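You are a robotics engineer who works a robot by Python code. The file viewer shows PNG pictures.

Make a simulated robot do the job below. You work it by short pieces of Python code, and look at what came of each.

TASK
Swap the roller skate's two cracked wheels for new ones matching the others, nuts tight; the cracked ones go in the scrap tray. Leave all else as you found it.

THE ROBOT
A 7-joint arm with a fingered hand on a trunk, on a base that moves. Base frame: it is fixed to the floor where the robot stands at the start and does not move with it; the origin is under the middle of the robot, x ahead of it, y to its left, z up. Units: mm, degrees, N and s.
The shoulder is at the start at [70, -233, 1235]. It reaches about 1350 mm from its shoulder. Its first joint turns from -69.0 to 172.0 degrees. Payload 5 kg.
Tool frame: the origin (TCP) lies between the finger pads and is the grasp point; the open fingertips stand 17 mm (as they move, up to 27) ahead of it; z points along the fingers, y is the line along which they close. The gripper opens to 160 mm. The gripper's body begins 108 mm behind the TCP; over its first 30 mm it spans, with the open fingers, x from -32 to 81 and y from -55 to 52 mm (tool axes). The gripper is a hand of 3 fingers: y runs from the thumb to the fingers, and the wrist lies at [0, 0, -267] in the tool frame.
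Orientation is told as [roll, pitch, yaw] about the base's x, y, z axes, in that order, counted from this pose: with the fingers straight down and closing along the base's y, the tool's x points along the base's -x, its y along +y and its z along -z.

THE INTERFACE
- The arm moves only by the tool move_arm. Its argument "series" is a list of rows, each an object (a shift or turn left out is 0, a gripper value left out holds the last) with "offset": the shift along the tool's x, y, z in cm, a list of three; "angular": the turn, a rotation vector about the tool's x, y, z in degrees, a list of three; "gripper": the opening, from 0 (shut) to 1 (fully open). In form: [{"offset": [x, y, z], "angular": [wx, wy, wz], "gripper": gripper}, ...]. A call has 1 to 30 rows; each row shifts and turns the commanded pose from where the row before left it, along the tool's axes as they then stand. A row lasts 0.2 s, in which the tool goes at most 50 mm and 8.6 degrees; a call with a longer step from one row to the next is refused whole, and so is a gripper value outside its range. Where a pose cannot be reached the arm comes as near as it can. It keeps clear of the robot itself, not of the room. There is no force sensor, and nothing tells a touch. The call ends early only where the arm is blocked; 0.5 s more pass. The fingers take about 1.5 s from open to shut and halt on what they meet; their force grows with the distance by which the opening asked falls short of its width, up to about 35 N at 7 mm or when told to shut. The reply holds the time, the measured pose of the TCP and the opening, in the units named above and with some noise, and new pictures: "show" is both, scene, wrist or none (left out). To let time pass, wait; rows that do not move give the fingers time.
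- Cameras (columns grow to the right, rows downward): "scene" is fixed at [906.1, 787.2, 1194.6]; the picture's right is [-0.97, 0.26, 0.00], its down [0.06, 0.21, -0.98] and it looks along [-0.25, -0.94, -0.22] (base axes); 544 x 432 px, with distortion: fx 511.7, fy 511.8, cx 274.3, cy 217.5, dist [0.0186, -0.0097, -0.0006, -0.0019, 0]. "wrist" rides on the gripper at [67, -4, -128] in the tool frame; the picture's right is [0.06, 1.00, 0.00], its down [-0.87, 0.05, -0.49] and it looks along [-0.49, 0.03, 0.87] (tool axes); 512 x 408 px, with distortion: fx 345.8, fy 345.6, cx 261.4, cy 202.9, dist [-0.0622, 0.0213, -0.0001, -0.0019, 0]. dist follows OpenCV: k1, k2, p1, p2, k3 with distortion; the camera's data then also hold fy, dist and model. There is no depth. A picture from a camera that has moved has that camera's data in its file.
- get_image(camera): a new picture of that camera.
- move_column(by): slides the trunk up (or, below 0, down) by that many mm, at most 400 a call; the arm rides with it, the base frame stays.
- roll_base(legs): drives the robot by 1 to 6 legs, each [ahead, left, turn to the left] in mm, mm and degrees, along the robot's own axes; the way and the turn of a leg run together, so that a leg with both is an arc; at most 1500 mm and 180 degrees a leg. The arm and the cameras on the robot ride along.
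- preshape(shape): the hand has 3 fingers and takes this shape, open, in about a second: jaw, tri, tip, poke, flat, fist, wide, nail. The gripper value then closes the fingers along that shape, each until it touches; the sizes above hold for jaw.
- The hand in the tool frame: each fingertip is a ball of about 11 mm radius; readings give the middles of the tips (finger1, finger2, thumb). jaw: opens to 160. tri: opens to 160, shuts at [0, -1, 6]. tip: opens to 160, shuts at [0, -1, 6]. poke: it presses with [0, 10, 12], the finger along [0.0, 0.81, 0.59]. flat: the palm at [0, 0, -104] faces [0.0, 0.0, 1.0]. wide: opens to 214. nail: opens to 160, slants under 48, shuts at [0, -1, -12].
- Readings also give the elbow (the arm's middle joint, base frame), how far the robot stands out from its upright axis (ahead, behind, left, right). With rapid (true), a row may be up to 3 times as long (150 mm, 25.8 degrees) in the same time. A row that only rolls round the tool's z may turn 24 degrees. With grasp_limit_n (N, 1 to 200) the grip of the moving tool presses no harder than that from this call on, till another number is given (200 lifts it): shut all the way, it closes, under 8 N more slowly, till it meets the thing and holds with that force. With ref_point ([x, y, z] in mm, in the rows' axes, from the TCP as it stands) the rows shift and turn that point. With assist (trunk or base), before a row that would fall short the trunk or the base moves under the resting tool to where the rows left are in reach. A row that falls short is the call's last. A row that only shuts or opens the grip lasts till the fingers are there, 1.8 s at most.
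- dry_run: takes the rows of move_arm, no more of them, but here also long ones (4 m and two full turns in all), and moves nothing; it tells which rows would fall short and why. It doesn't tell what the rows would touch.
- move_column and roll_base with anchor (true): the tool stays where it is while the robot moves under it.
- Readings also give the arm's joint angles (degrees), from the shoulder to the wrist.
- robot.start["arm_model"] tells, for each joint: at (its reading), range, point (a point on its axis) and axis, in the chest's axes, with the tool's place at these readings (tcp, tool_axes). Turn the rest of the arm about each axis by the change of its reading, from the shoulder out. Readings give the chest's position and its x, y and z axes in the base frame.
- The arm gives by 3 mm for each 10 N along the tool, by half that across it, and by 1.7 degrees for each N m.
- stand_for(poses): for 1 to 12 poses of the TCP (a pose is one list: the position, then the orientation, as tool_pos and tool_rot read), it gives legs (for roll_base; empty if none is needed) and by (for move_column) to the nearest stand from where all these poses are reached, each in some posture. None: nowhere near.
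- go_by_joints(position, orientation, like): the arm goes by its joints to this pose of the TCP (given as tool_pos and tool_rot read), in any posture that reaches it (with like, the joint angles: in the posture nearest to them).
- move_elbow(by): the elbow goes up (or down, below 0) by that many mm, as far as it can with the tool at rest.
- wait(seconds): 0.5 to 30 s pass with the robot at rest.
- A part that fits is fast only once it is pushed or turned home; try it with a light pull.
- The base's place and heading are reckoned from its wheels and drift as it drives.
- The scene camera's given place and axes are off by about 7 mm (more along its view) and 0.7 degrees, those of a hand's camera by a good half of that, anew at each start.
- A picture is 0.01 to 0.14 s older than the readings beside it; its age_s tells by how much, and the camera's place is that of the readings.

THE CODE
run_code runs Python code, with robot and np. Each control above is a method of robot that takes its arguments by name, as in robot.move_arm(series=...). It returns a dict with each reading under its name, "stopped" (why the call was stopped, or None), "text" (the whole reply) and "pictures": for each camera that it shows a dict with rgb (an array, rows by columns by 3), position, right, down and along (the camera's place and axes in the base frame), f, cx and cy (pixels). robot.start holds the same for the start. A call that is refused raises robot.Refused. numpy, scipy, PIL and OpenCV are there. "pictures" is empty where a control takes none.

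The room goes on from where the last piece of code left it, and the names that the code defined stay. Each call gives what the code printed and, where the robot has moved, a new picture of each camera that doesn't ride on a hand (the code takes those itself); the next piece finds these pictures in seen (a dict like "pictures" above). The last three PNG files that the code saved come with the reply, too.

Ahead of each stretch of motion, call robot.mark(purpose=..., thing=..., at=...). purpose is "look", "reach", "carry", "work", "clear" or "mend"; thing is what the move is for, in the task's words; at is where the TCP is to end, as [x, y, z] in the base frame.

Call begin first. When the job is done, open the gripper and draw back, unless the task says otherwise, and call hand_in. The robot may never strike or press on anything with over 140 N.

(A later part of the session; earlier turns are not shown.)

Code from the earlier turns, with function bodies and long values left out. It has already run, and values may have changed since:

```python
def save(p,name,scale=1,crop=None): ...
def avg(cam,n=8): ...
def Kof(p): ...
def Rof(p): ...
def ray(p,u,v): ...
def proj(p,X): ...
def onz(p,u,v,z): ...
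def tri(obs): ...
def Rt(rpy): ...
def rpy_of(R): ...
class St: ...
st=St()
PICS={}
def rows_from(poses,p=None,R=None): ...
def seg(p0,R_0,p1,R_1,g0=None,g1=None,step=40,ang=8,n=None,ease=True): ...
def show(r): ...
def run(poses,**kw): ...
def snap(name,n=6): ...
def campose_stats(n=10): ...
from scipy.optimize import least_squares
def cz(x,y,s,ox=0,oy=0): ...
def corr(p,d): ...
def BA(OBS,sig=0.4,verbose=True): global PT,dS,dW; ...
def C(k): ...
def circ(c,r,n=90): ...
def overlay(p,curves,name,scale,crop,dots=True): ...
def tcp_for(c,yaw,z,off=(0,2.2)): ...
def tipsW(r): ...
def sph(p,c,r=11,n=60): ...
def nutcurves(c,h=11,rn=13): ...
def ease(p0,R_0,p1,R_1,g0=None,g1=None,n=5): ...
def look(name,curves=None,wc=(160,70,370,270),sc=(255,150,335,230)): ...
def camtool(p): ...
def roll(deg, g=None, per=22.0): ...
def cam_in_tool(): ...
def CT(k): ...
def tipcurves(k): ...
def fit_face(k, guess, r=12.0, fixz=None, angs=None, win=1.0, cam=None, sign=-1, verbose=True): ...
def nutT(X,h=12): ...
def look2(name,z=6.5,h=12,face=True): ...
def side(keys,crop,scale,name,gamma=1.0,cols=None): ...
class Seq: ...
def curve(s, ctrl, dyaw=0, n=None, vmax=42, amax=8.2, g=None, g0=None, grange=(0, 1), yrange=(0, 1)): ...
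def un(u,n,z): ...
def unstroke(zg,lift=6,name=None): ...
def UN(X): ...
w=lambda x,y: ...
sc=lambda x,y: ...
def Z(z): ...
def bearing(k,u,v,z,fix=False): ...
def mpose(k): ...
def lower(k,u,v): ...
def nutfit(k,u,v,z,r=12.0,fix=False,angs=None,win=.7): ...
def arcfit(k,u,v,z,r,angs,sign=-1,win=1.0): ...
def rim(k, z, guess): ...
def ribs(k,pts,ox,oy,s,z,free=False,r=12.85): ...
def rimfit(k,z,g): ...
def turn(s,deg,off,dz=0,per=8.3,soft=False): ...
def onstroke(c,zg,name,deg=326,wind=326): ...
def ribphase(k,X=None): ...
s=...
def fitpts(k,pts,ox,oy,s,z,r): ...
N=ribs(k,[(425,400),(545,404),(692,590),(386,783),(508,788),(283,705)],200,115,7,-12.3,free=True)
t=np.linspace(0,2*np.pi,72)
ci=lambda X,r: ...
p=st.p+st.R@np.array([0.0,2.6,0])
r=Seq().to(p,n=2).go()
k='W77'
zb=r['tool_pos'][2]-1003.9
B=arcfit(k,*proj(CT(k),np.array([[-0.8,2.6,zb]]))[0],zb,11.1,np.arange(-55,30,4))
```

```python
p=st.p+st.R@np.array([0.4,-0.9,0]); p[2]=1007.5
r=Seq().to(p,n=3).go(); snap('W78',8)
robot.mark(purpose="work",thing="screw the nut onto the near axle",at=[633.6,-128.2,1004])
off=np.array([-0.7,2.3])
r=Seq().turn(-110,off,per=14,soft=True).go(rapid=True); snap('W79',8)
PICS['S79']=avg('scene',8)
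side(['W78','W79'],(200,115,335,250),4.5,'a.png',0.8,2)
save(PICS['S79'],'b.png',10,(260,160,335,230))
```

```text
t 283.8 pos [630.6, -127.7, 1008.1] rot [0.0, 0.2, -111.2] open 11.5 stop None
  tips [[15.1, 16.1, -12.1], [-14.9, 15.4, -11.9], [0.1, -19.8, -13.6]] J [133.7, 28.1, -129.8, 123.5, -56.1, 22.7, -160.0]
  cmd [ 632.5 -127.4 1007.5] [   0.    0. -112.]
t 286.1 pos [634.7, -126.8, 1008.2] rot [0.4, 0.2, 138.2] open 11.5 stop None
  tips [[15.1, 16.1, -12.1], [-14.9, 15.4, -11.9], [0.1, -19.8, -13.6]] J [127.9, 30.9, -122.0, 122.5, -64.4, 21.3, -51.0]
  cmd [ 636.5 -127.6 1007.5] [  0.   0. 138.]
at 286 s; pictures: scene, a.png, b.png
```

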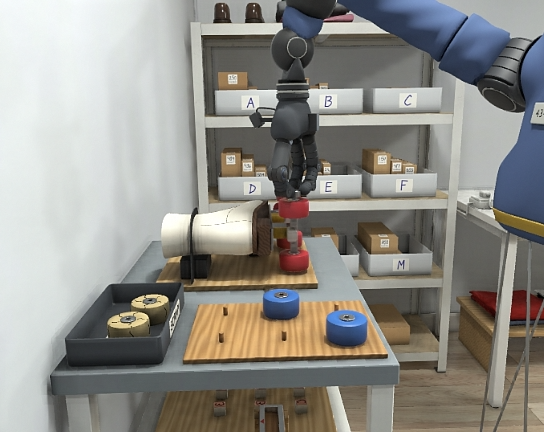

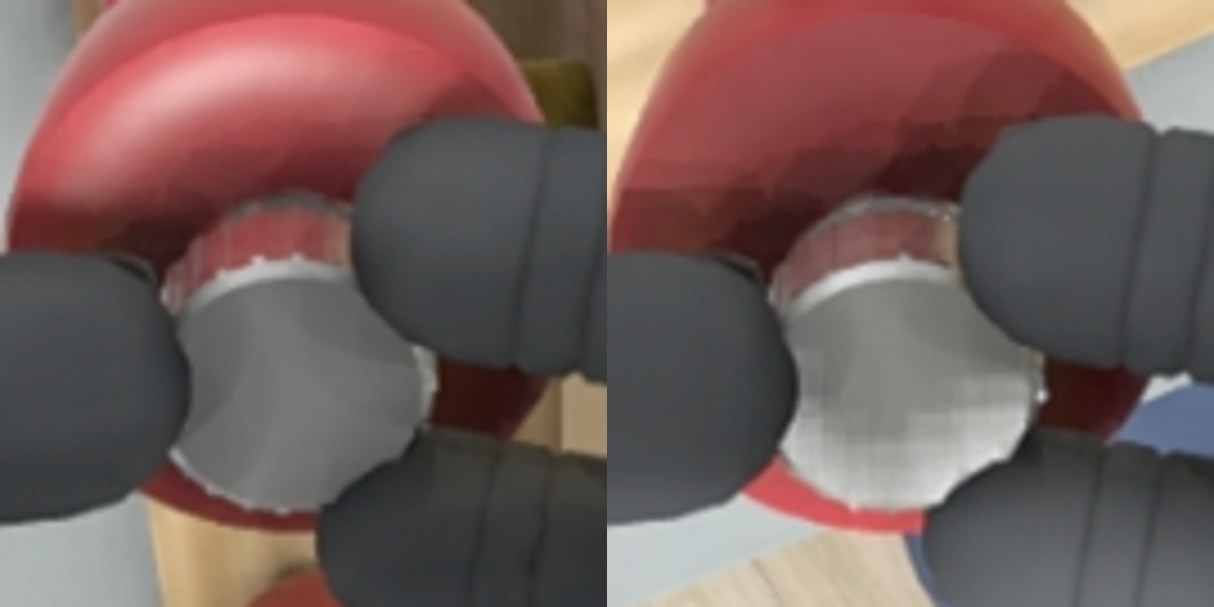

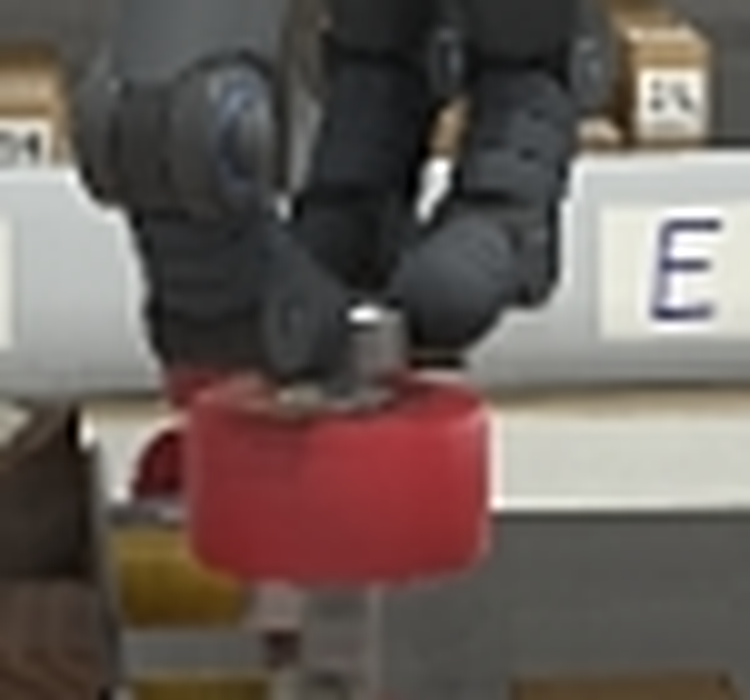

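```python
off=np.array([-0.7,1.8])
s=Seq().to(st.p+[-0.5,0.3,-2.5],n=1).turn(-215,off,dz=-0.8,per=20,soft=True)
r=s.go(rapid=True); snap('W80',8); z0=r['tool_pos'][2]
r=Seq().dz(5.5,n=2).go(); snap('W81',8); print('rise',r['tool_pos'][2]-z0)
PICS['S81']=avg('scene',8)
side(['W80','W81'],(200,115,335,250),4.5,'a.png',0.8,2)
save(PICS['S81'],'b.png',10,(260,160,335,230))
```

```text
t 289.0 pos [631.7, -128.2, 1006.4] rot [0.6, 0.1, -76.8] open 12.5 stop None
  tips [[14.4, 15.5, -13.0], [-14.9, 15.4, -11.9], [0.1, -19.8, -13.6]] J [122.1, 34.2, -113.8, 123.0, -71.5, 18.5, 163.3]
  cmd [ 632.3 -127.9 1004.2] [  0.   0. -77.]
t 289.8 pos [631.4, -128.4, 1007.2] rot [0.3, 0.0, -76.6] open 12.0 stop None
  tips [[15.1, 16.1, -11.9], [-14.9, 15.4, -11.9], [0.1, -19.8, -13.6]] J [122.1, 34.0, -113.7, 122.9, -71.7, 18.8, 163.1]
  cmd [ 632.3 -127.9 1009.7] [  0.   0. -77.]
rise 0.8000000000000682
at 290 s; pictures: scene, a.png, b.png
```

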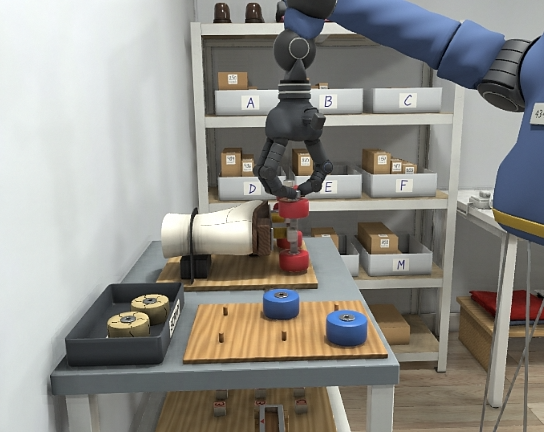

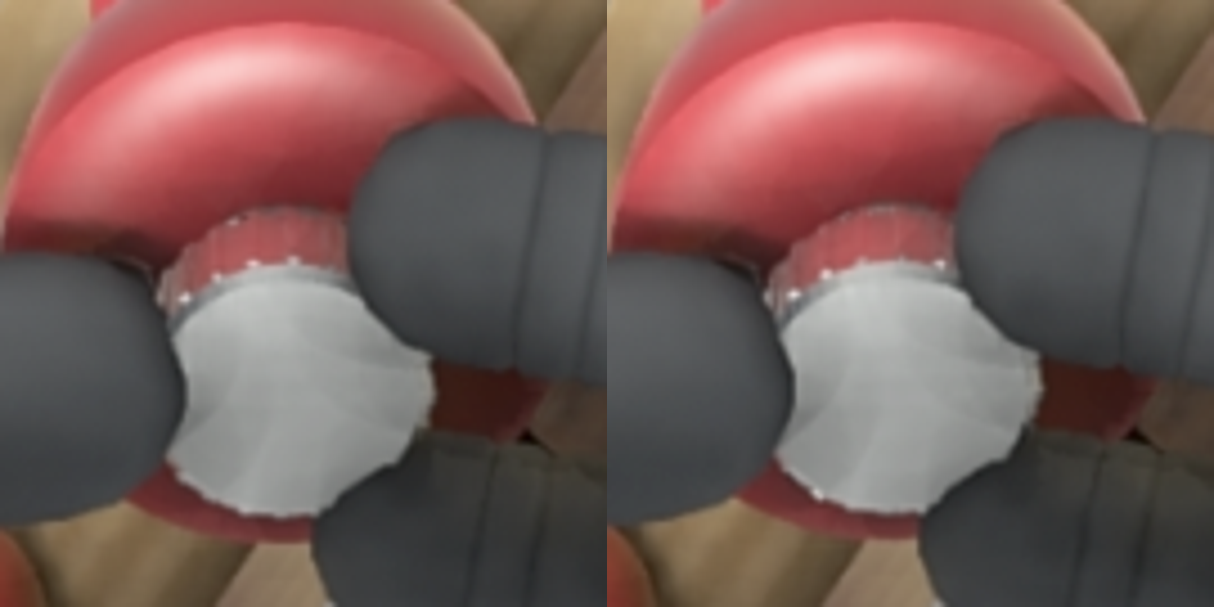

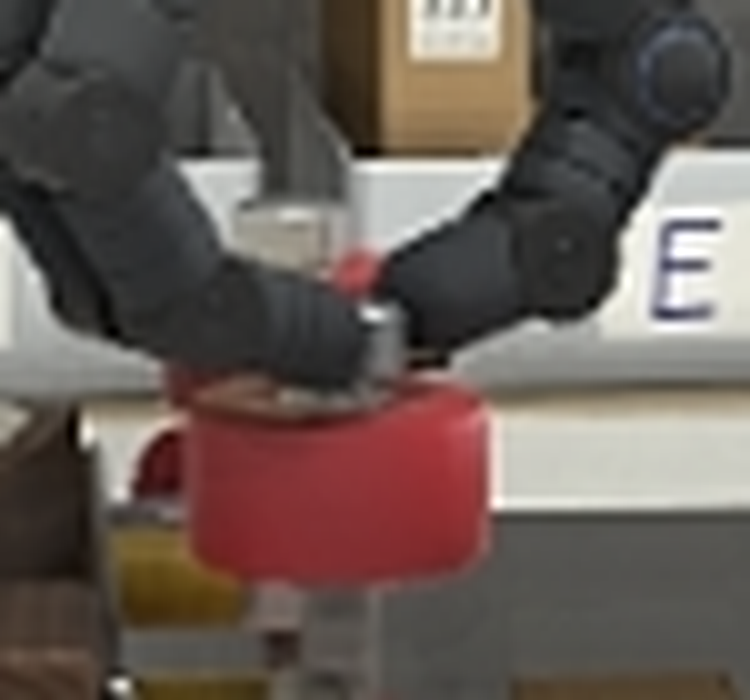

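```python
C1=np.array([633.6,-128.2])
ok=onstroke(C1,1006.0,'W82',deg=325,wind=325)
side(['W82a','W82b'],(200,115,335,250),4.5,'a.png',0.8,2)
```

```text
t 296.8 pos [631.3, -127.0, 1005.0] rot [-0.1, 0.0, -111.5] open 11.1 stop None
  tips [[14.2, 14.2, -12.3], [-15.2, 13.5, -13.0], [0.1, -19.8, -13.6]] J [136.2, 25.8, -134.1, 123.6, -51.5, 23.4, -158.9]
  cmd [ 633.6 -128.2 1006. ] [   0.    0. -112.]
t 300.6 pos [632.2, -128.0, 1004.4] rot [0.2, 0.2, -76.8] open 8.6 stop None
  tips [[14.9, 13.3, -12.2], [-15.4, 13.1, -12.4], [-0.8, -19.5, -13.4]] J [119.4, 34.8, -110.7, 122.7, -74.3, 17.9, 162.9]
  cmd [ 633.6 -128.2 1006. ] [  0.   0. -77.]
at 301 s; pictures: scene, a.png
```

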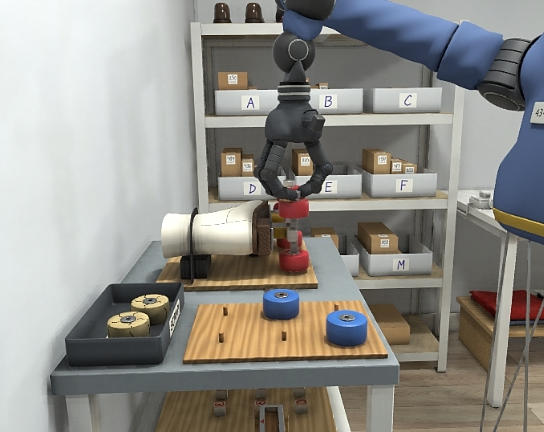

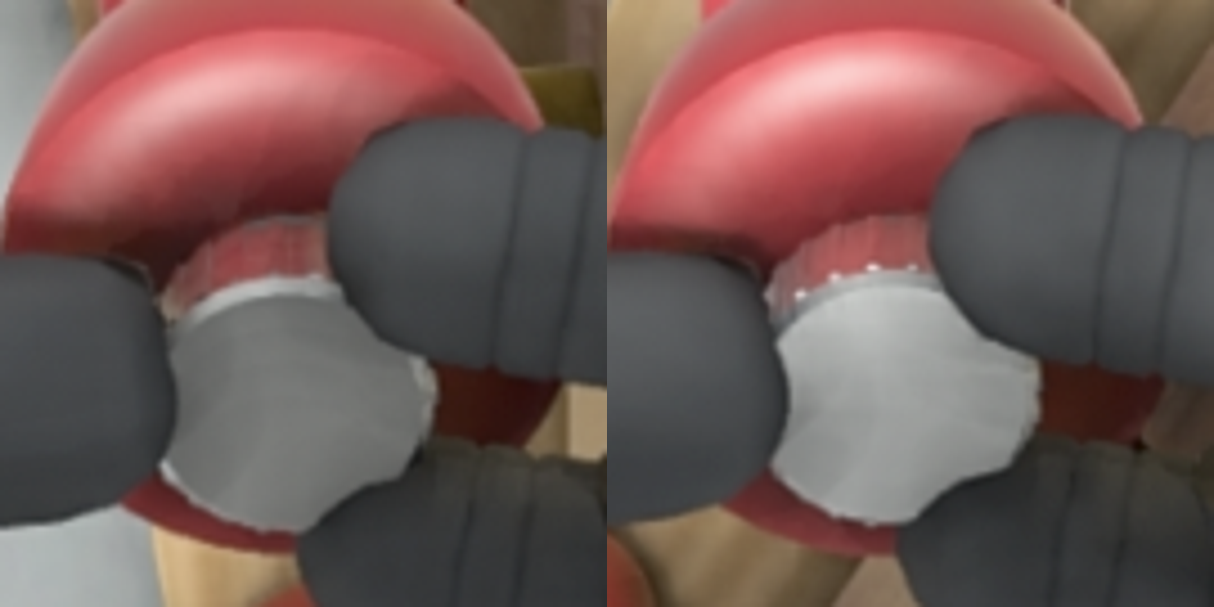

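```python
ok=onstroke(C1,1005.4,'W83',deg=325,wind=325)
t=np.array(st.last['fingertips']); print(ok,t[0,1]-t[1,1])
if ok and abs(t[0,1]-t[1,1])<5:
    ok=onstroke(C1,1004.7,'W84',deg=325,wind=325)
    side(['W83a','W83b','W84a','W84b'],(200,115,335,250),4,'a.png',0.8,2)
else:
    side(['W83a','W83b'],(200,115,335,250),4,'a.png',0.8,2)
PICS['S84']=avg('scene',10)
side(['S0','S81','S84'],(260,160,335,230),6,'b.png',0.8,3)
```

```text
t 307.6 pos [632.7, -127.1, 1006.4] rot [0.3, -0.1, -111.6] open 12.4 stop None
  tips [[14.3, 13.8, -11.6], [-14.8, 16.1, -12.3], [-0.2, -20.5, -14.2]] J [135.0, 26.6, -132.3, 123.6, -53.6, 22.7, -159.0]
  cmd [ 633.6 -128.2 1005.4] [   0.    0. -112.]
t 311.3 pos [632.5, -126.0, 1005.1] rot [0.5, 0.3, -77.0] open 10.4 stop None
  tips [[14.8, 11.9, -11.0], [-15.0, 16.6, -11.1], [-0.2, -20.5, -14.2]] J [120.5, 34.7, -111.7, 122.8, -73.2, 18.2, 163.2]
  cmd [ 633.6 -128.2 1005.4] [  0.   0. -77.]
True -4.700000000000001
t 318.5 pos [632.8, -126.3, 1004.9] rot [0.2, 0.0, -111.8] open 11.6 stop None
  tips [[15.6, 13.6, -12.2], [-15.2, 16.1, -11.5], [0.0, -19.5, -13.9]] J [135.8, 25.9, -133.6, 123.5, -52.1, 23.0, -158.7]
  cmd [ 633.6 -128.2 1004.7] [   0.    0. -112.]
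t 322.3 pos [631.8, -127.7, 1004.3] rot [0.1, 0.2, -77.2] open 10.3 stop None
  tips [[15.0, 12.9, -11.1], [-15.4, 15.6, -10.9], [-0.1, -19.6, -13.3]] J [119.7, 34.7, -110.7, 122.6, -74.3, 18.2, 163.2]
  cmd [ 633.6 -128.2 1004.7] [  0.   0. -77.]
at 322 s; pictures: scene, a.png, b.png
```

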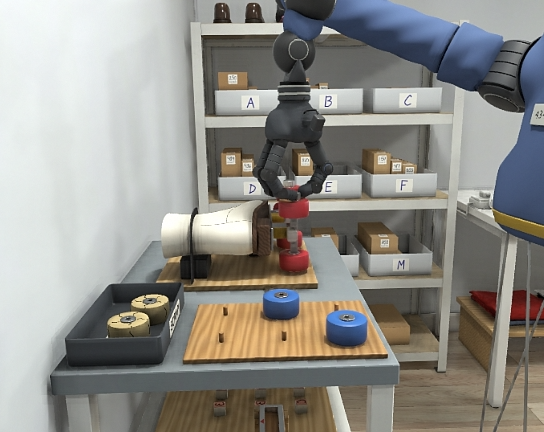

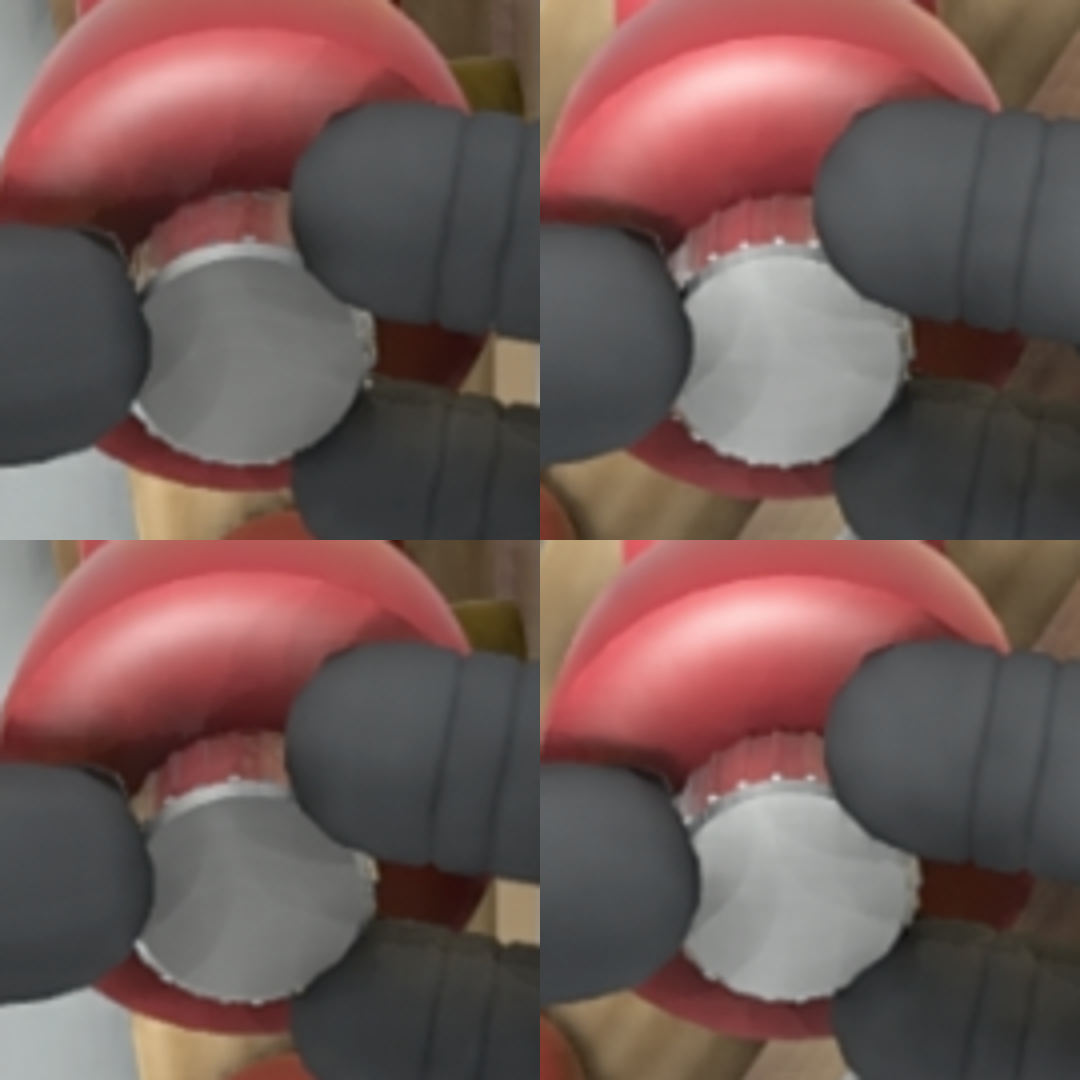

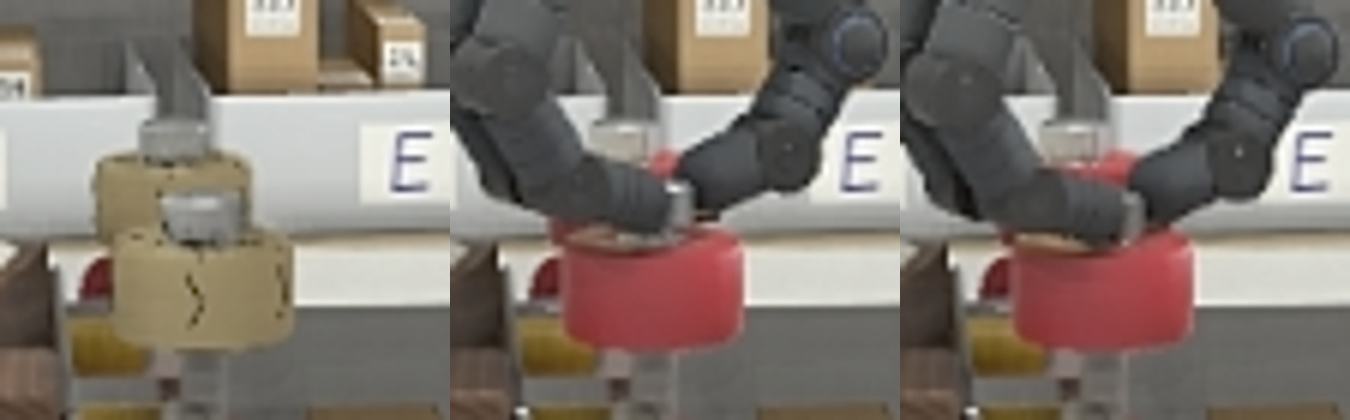

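```python
robot.mark(purpose="work",thing="tighten the nut on the near axle",at=[633.6,-128.2,1003.7])
ok=onstroke(C1,1003.7,'W85',deg=142.5,wind=325)
side(['W85a','W85b'],(215,150,305,245),7,'a.png',0.7,2)
```

```text
t 328.6 pos [631.6, -126.8, 1003.4] rot [0.1, -0.2, -111.8] open 12.8 stop None
  tips [[14.7, 15.7, -11.7], [-16.4, 16.4, -12.2], [-0.1, -18.8, -13.5]] J [134.4, 27.0, -131.7, 123.6, -54.3, 22.5, -159.0]
  cmd [ 633.6 -128.2 1003.7] [   0.    0. -112.]
t 330.7 pos [634.1, -128.5, 1003.6] rot [0.4, 0.1, 105.3] open 10.7 stop None
  tips [[15.5, 14.8, -11.3], [-15.1, 17.0, -10.8], [-0.6, -18.5, -12.8]] J [126.0, 31.9, -119.9, 122.6, -66.4, 20.5, -18.6]
  cmd [ 633.6 -128.2 1003.7] [  0.    0.  105.5]
at 331 s; pictures: scene, a.png
```

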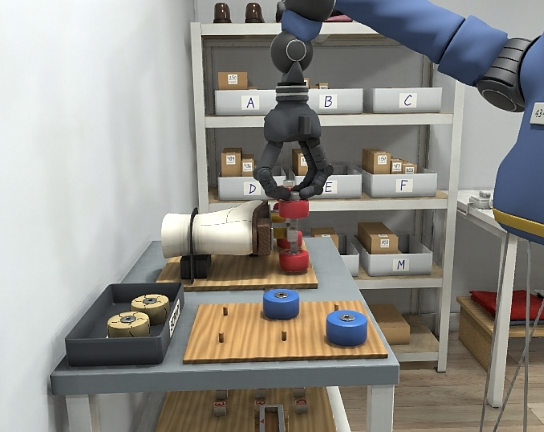

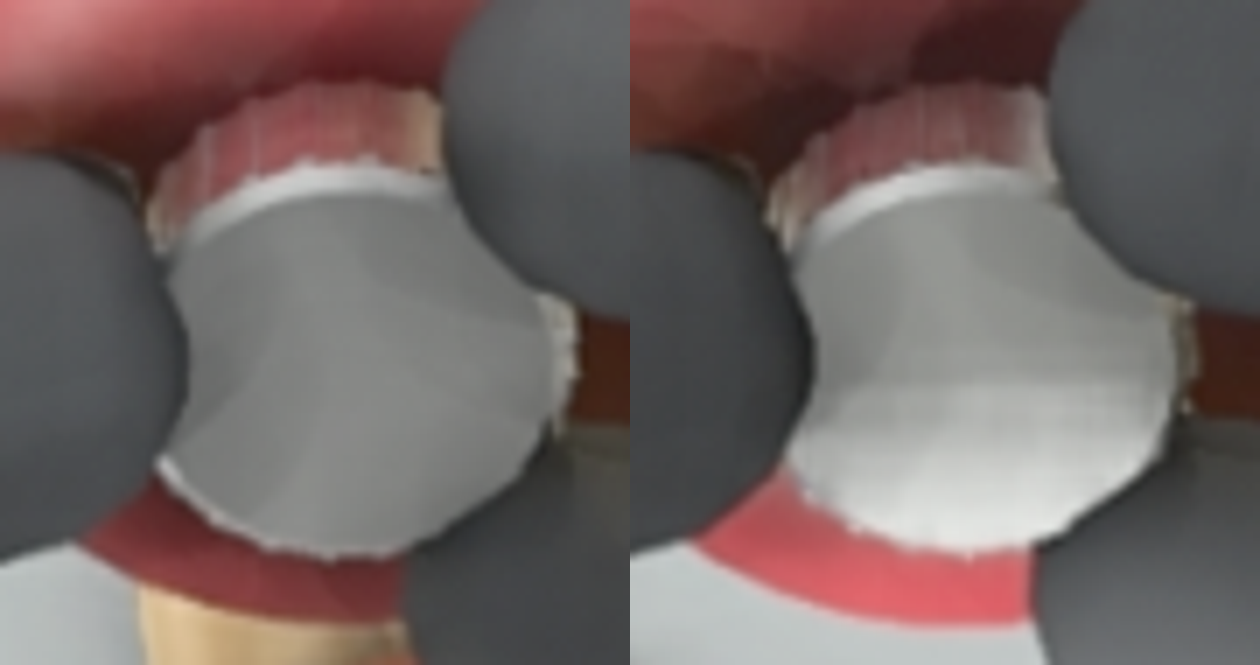

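```python
keys=['W85b']
for i,d in enumerate([52.5,37.5,37.5,37.5]):
    r=Seq().roll(-d,per=11).go(); k='W85'+'cdef'[i]; snap(k,8); keys.append(k)
    t=np.array(r['fingertips'])
    if t[0,1]-t[1,1]<-5.0: break
side(keys[-4:],(215,150,305,245),6,'a.png',0.7,2); print(keys)
```

```text
t 332.1 pos [631.5, -132.0, 1005.1] rot [0.4, -0.3, 53.3] open 9.2 stop None
  tips [[15.2, 5.5, -16.9], [-14.2, 19.2, -10.9], [-0.6, -18.5, -12.8]] J [123.9, 33.6, -116.5, 122.7, -69.2, 19.8, 32.9]
  cmd [ 633.6 -128.2 1003.7] [ 0.  0. 53.]
['W85b', 'W85c']
at 332 s; pictures: scene, a.png
```

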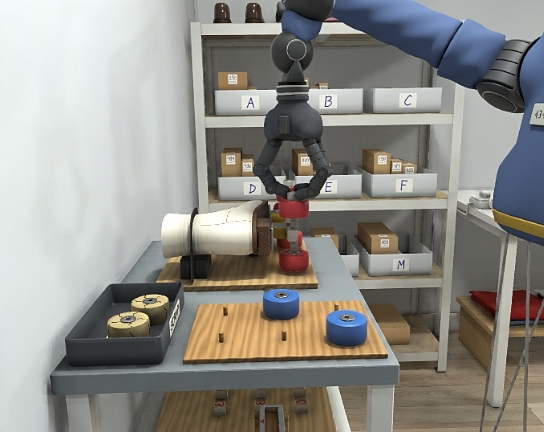

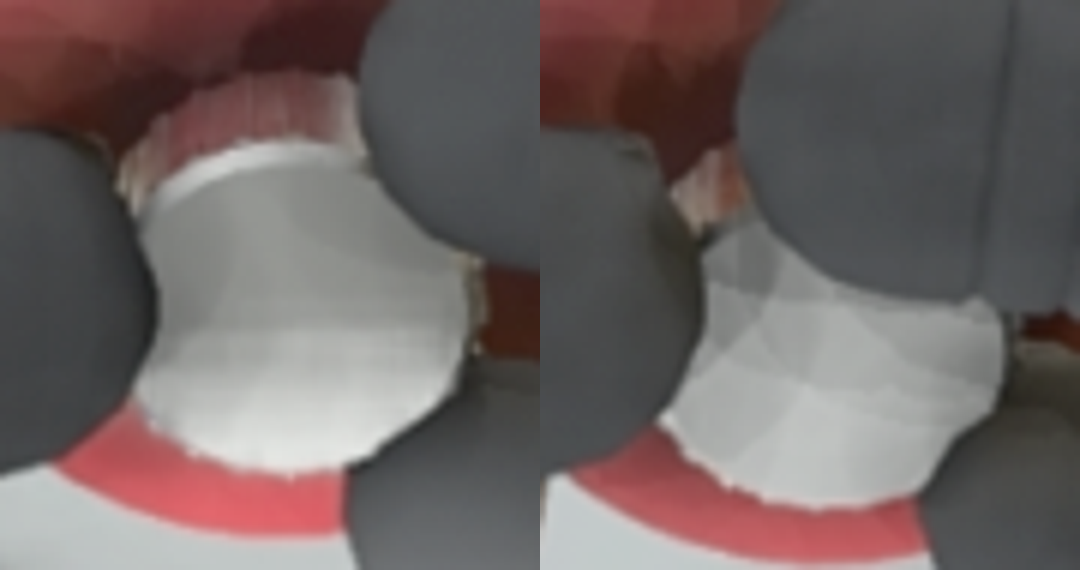

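```python
r=Seq().grip(33).dz(-0.8).go(); snap('W86o',12)
r=Seq().grip(0).rest(3).go(); snap('W86a',12)
t=np.array(r['fingertips'])
keys=['W86o','W86a']
if abs(t[0,1]-t[1,1])<4 and r['opening']<19:
    for c in 'bc':
        r=Seq().roll(-10,per=10).go(); snap('W86'+c,12); keys.append('W86'+c)
side(keys,(215,150,305,245),6,'a.png',0.7,2)
```

```text
t 333.9 pos [630.7, -127.2, 1002.6] rot [0.1, -0.3, 53.4] open 34.8 stop None
  tips [[15.6, 26.8, -10.9], [-15.4, 27.5, -10.6], [-0.4, -28.8, -12.7]] J [123.8, 33.2, -116.4, 122.8, -69.1, 19.5, 33.3]
  cmd [ 633.6 -128.2 1002.9] [ 0.  0. 53.]
t 335.6 pos [630.5, -127.1, 1002.3] rot [0.4, -0.1, 53.4] open 10.1 stop None
  tips [[15.7, 14.0, -11.8], [-14.4, 13.2, -10.7], [0.2, -23.0, -13.7]] J [123.7, 33.4, -116.4, 122.7, -69.0, 19.8, 33.1]
  cmd [ 633.6 -128.2 1002.9] [ 0.  0. 53.]
t 336.2 pos [630.6, -127.3, 1001.8] rot [0.5, 0.1, 43.6] open 8.8 stop None
  tips [[15.3, 11.4, -11.9], [-14.4, 13.2, -10.7], [-0.1, -21.3, -13.4]] J [123.6, 33.5, -116.2, 122.7, -69.4, 19.9, 42.8]
  cmd [ 633.6 -128.2 1002.9] [ 0.  0. 43.]
t 336.7 pos [630.1, -127.5, 1001.7] rot [0.0, -0.1, 33.3] open 7.7 stop None
  tips [[15.7, 10.0, -12.1], [-14.9, 13.8, -11.0], [0.1, -20.5, -13.3]] J [123.0, 33.6, -115.3, 122.9, -70.3, 19.3, 53.2]
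  cmd [ 633.6 -128.2 1002.9] [ 0.  0. 33.]
at 337 s; pictures: scene, a.png
```

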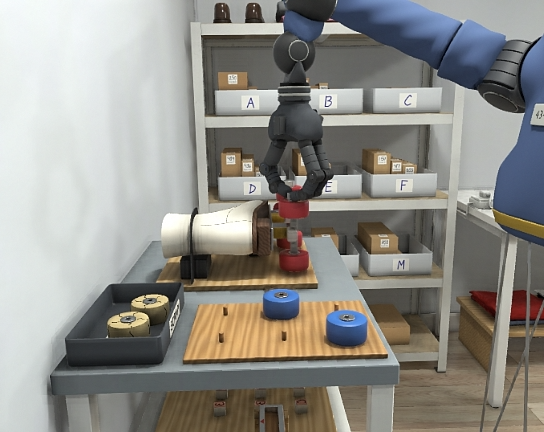

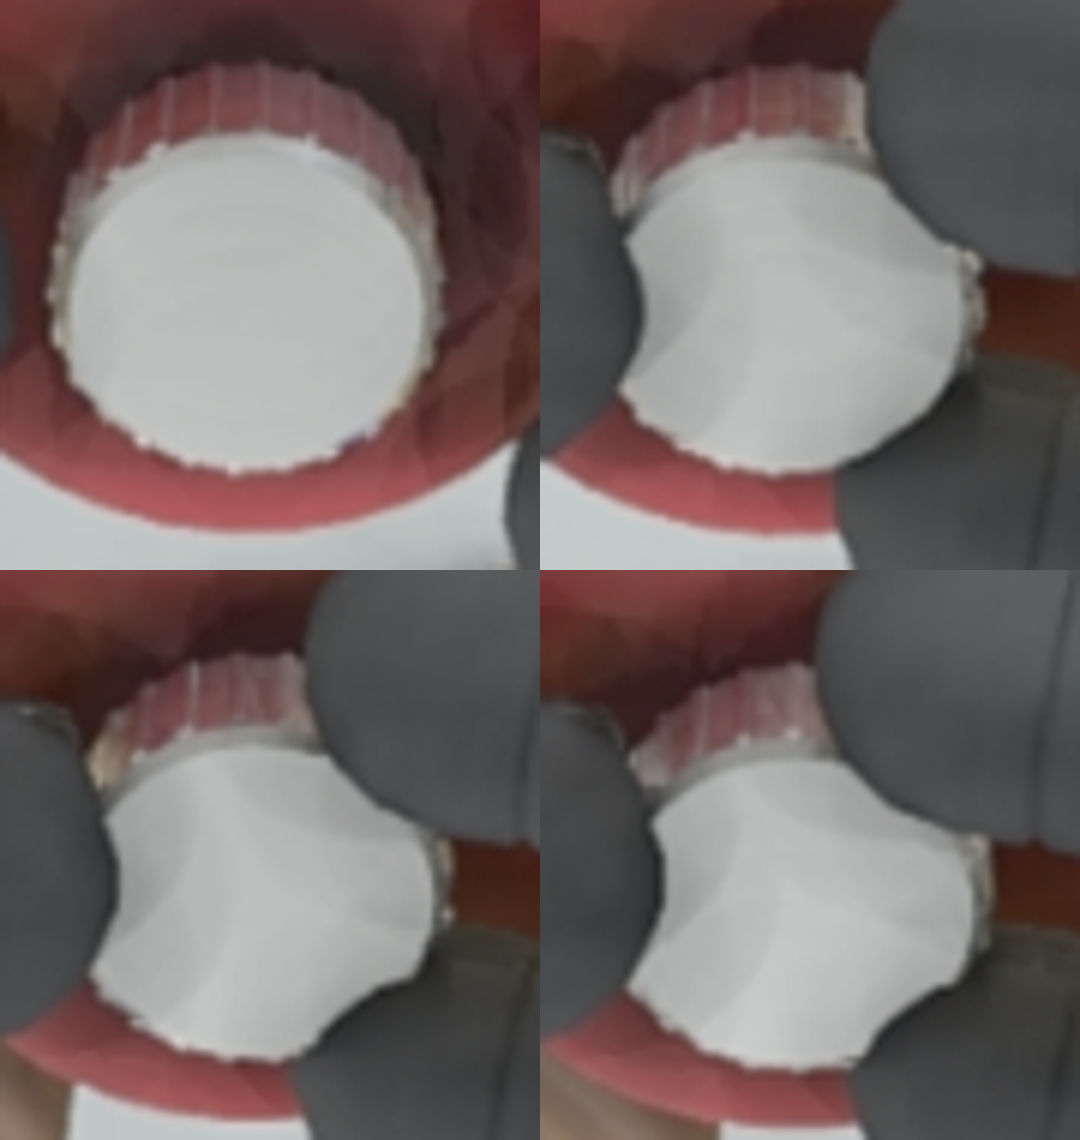

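```python
keys=['W86b','W86c']
for c in 'de':
    r=Seq().roll(-10,per=10).go(); snap('W86'+c,12); keys.append('W86'+c)
side(keys,(215,150,305,245),6,'a.png',0.7,2)
```

```text
t 337.3 pos [629.4, -127.9, 1002.9] rot [0.5, -0.2, 23.2] open 6.5 stop None
  tips [[14.2, 5.5, -12.8], [-14.9, 13.8, -11.0], [0.1, -20.5, -13.3]] J [122.6, 33.9, -115.1, 123.0, -70.3, 18.9, 63.3]
  cmd [ 633.6 -128.2 1002.9] [ 0.  0. 23.]
t 337.9 pos [628.8, -128.0, 1003.4] rot [0.3, -0.3, 13.6] open 6.0 stop None
  tips [[15.8, 5.3, -14.1], [-14.4, 14.4, -11.4], [0.0, -20.1, -13.5]] J [121.9, 34.2, -114.3, 123.2, -71.0, 18.5, 73.1]
  cmd [ 633.6 -128.2 1002.9] [ 0.  0. 13.]
at 338 s; pictures: scene, a.png
```

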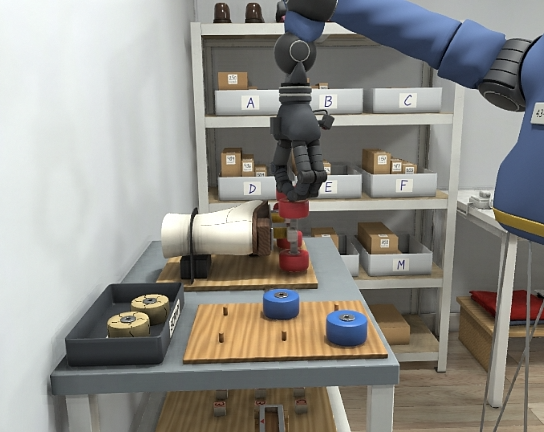

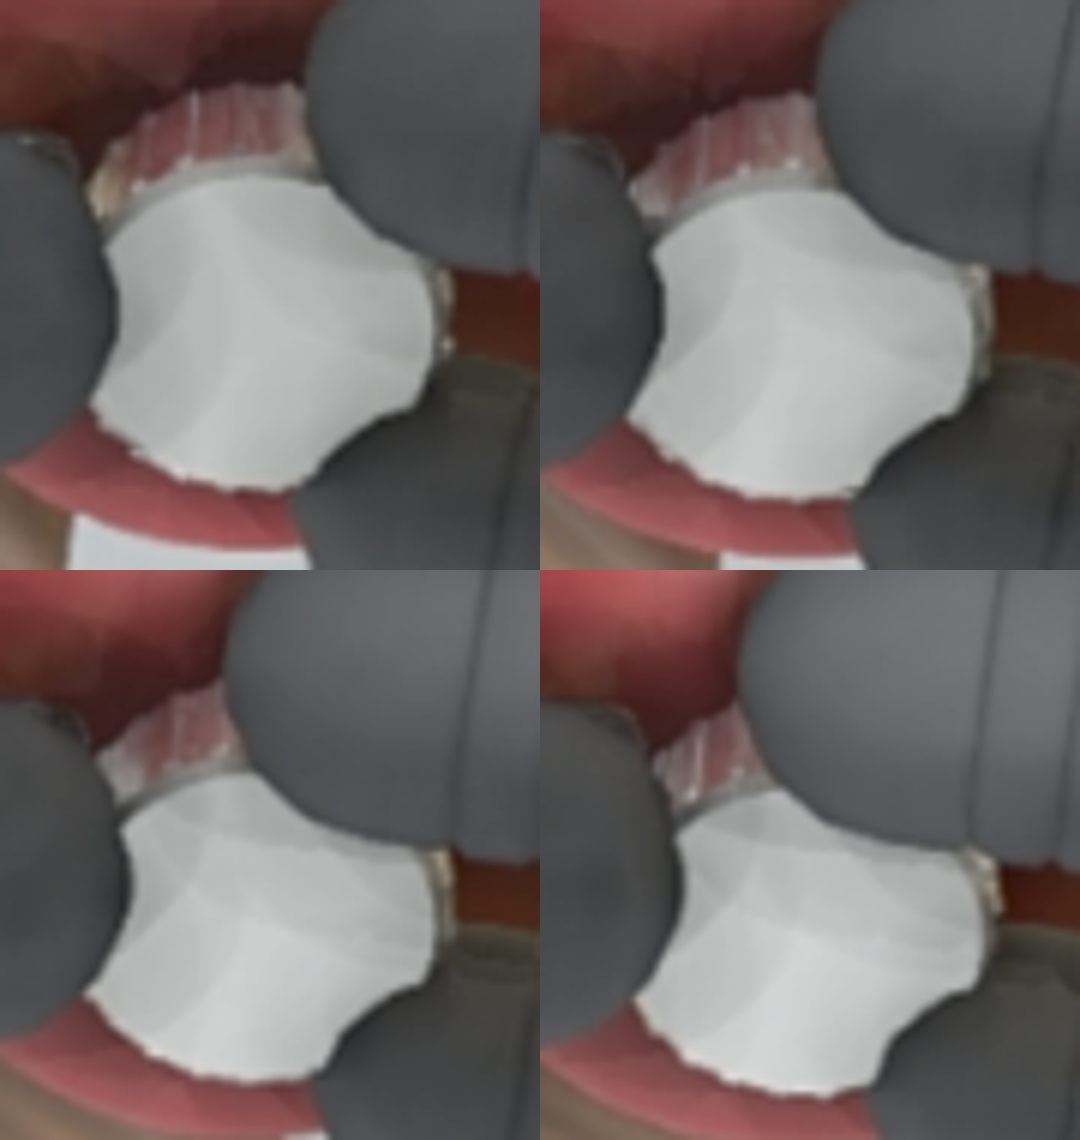

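```python
robot.mark(purpose="clear",thing="roller skate",at=[570,-135,1160])
r=Seq().grip(33).go(); snap('W87o',12)
s=Seq().curve([[633.6,-128.2,1050],[630,-128.5,1100],[600,-132,1145],[570,-135,1160]],g=160,g0=33,grange=(0.35,1.0),vmax=28)
r=s.go()
snap('W88',12); PICS['S88']=avg('scene',24)
save(PICS['W88'],'a.png',2)
side(['S0','S88'],(260,165,320,280),8,'b.png',0.8,2)
side(['S0','S88'],(0,0,544,432),1.5,'c.png',1.0,2)
a=PICS['S0']['rgb'].astype(float); b=PICS['S88']['rgb'].astype(float)
for nm,(v0,v1,u0,u1) in {'far':(175,185,287,292),'near':(187,198,290,297)}.items():
    print(nm); print(a[v0:v1,u0:u1,2].mean(1).round(0)); print(b[v0:v1,u0:u1,2].mean(1).round(0))
```

```text
t 339.6 pos [631.5, -128.5, 1003.6] rot [0.3, -0.1, 13.1] open 29.0 stop None
  tips [[15.6, 25.0, -12.2], [-14.4, 25.6, -13.3], [0.0, -28.2, -13.9]] J [121.9, 34.1, -114.3, 122.8, -71.2, 18.7, 73.2]
  cmd [ 633.6 -128.2 1002.9] [ 0.  0. 13.]
t 341.9 pos [569.4, -133.8, 1161.3] rot [0.2, -0.2, 13.1] open 120.6 stop None
  tips [[14.8, 75.6, 7.3], [-14.9, 75.3, 6.7], [-0.1, -75.3, 5.9]] J [140.9, 35.0, -114.8, 126.5, -70.5, 36.2, 75.7]
  cmd [ 570. -135. 1160.] [ 0.  0. 13.]
far
[ 72.  72.  71.  69.  84. 113. 128. 114. 117. 119.]
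[ 69.  69.  69.  66.  80. 122. 156. 111. 115. 117.]
near
[ 72.  89.  86.  86.  89. 104. 159. 152. 116. 118. 115.]
[ 76.  46.  45.  43.  91. 134. 183. 161. 119. 120. 117.]
at 342 s; pictures: scene, a.png, b.png, c.png
```

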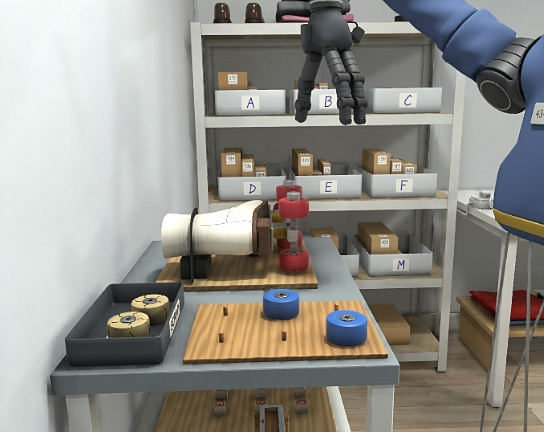

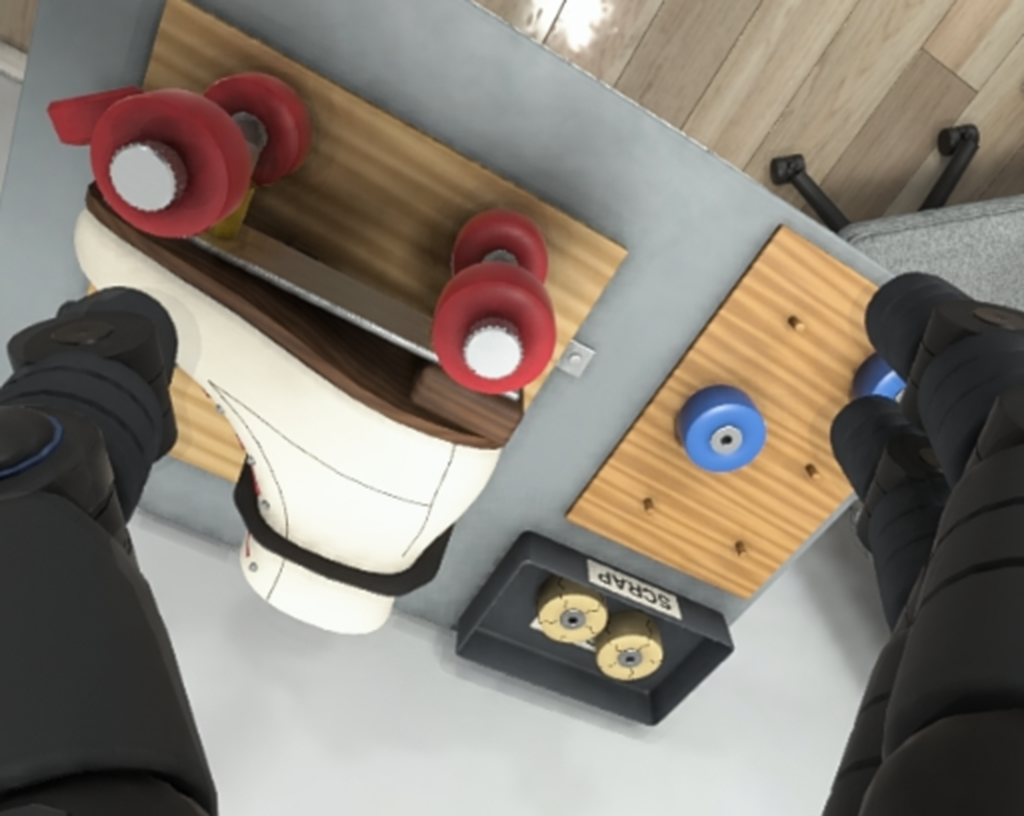

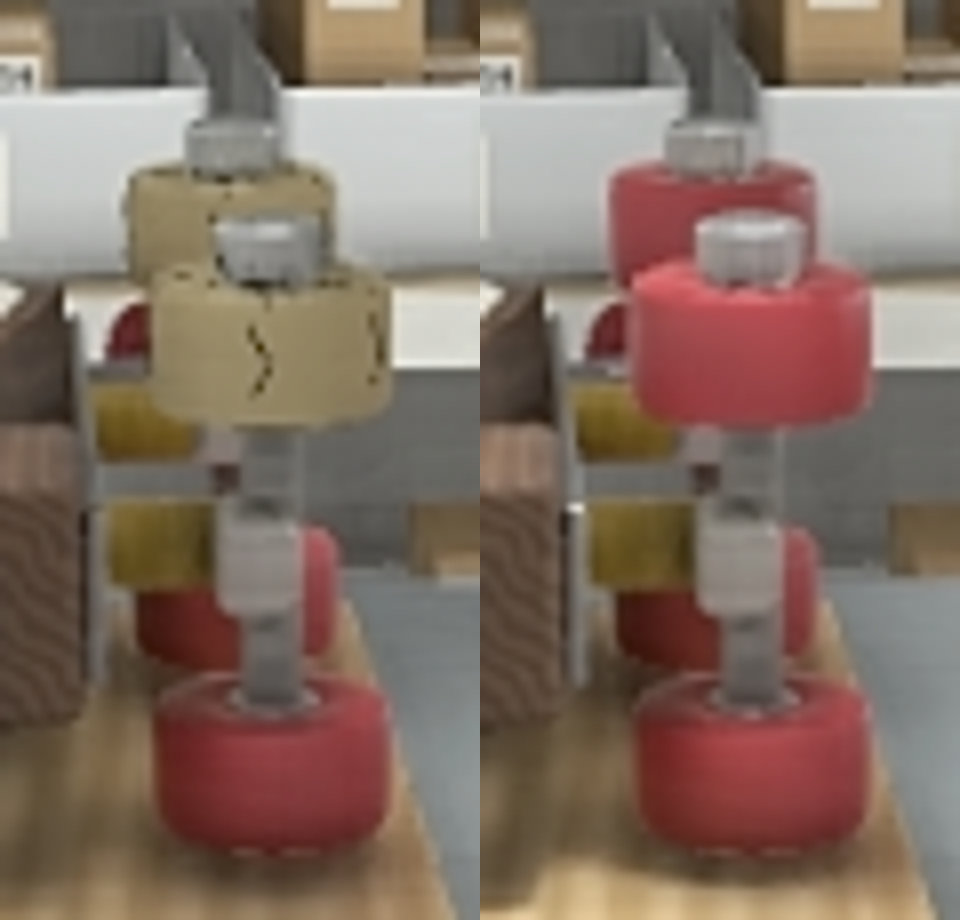

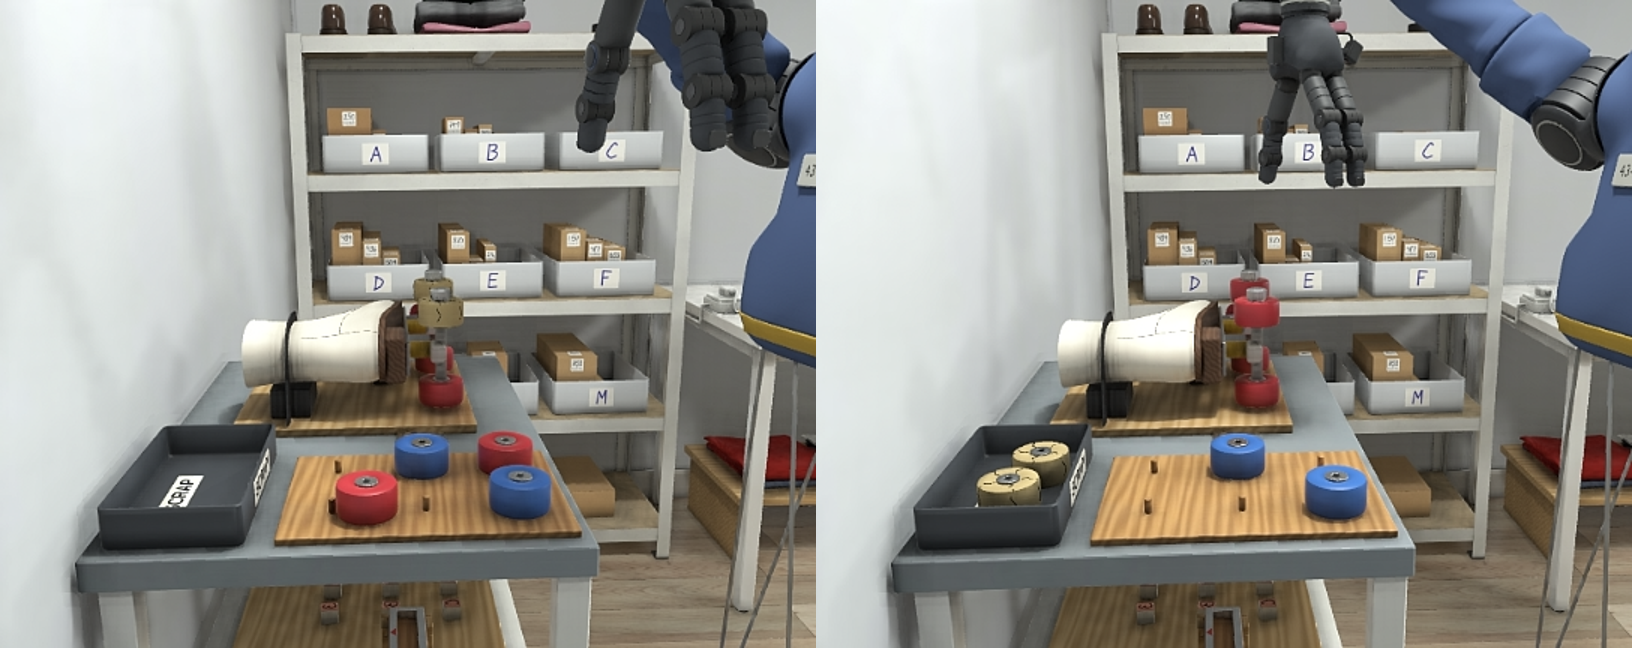

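```python
for k in ['S0','S1','S2','S88']:
    a=PICS[k]['rgb'].astype(float)
    print(k,'R-B',(a[188:203,290:297,0]-a[188:203,290:297,2]).mean(1).round(0))
    print(k,'G  ',(a[188:203,290:297,1]).mean(1).round(0))
side(['S0','S1','S2','S88'],(278,172,310,208),12,'b.png',0.9,4)
for k in ['W1','W2','W3','W4','W5','W6','W7','W8','W9','W10','W11','W12']:
    p=PICS[k]; print(k,p.get('tool_pos'),p.get('tool_rot'),np.round(p['tips'][2]) if 'tips' in p else None)
```

```text
S0 R-B [46. 50. 45. 29. 12.  3.  3.  5.  6.  6.  6.  7. 15. 29. 43.]
S0 G   [122. 121. 118. 110. 115. 163. 156. 121. 122. 119. 106.  98.  45.  88.
 127.]
S1 R-B [58. 60. 52. 33. 13.  3.  4.  7.  8.  9.  9. 11. 21. 38. 54.]
S1 G   [168. 149. 141. 134. 139. 180. 160. 127. 127. 125. 111. 101.  61. 120.
 174.]
S2 R-B [35. 40. 38. 25. 10.  3.  3.  6.  7.  7.  7.  9. 17. 34. 49.]
S2 G   [113. 111. 123. 110. 119. 166. 147. 109. 116. 114. 102.  95.  57. 104.
 152.]
S88 R-B [ 64.  73.  63.  39.  14.   3.   4.   8.  11.  12.  13.  19.  41.  78.
 105.]
S88 G   [ 47.  45.  43.  93. 136. 185. 163. 121. 123. 119. 109.  92.  73.  81.
  91.]
W1 [ 607.5   39.9 1163.4] [  0.1   0.2 -19.8] [  0. -92.   5.]
W2 [ 635.4 -123.8 1083.8] [ -0.1   0.1 -54.7] [  0. -92.   5.]
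W3 [ 630.8 -135.6 1037.6] [  0.    0.4 -71.8] [ -0. -23.   2.]
W4 [ 632.7 -126.3 1027.7] [  0.    0.3 -71.8] [ -0. -36.   6.]
W5 [ 632.1 -128.9 1022. ] [  0.1   0.5 -71.7] [  0. -24.   4.]
W6 [ 630.5 -128.6 1023.4] [  0.2   0.5 -71.6] [  0. -24.   7.]
W7 [ 635.4 -131.4 1021.2] [-0.4 -0.1  9.9] [  0. -22.   5.]
W8 [ 629.3 -128.7 1020.8] [ 0.   0.1 10.2] [ -0. -28.   5.]
W9 [ 632.6 -126.  1027.8] [ 0.   0.1 10.1] [  0. -12.   0.]
W10 [ 633.7 -126.9 1040.6] [ -0.1   0.  -78.2] [  0. -43.   1.]
W11 [ 631.7 -127.9 1006.8] [ -0.1  -0.1 -77.9] [ -0. -28. -13.]
W12 [ 633.6 -127.9 1000.7] [ -0.1   0.  -77.9] [ -0. -25. -14.]
at 342 s; pictures: b.png
```

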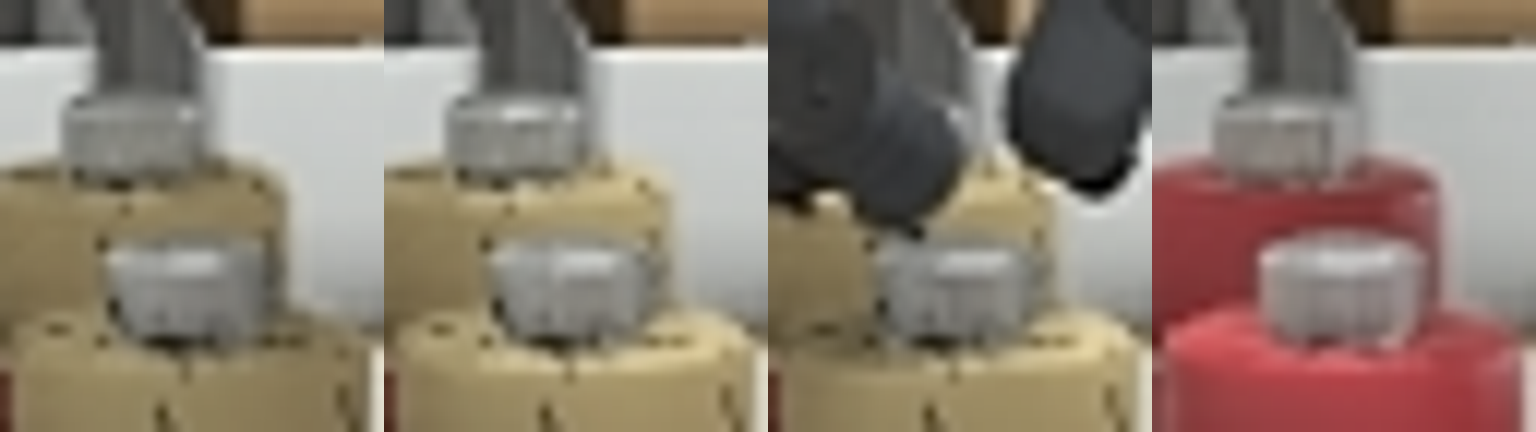

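Request:
hand_in()

```text
Handed in.
```

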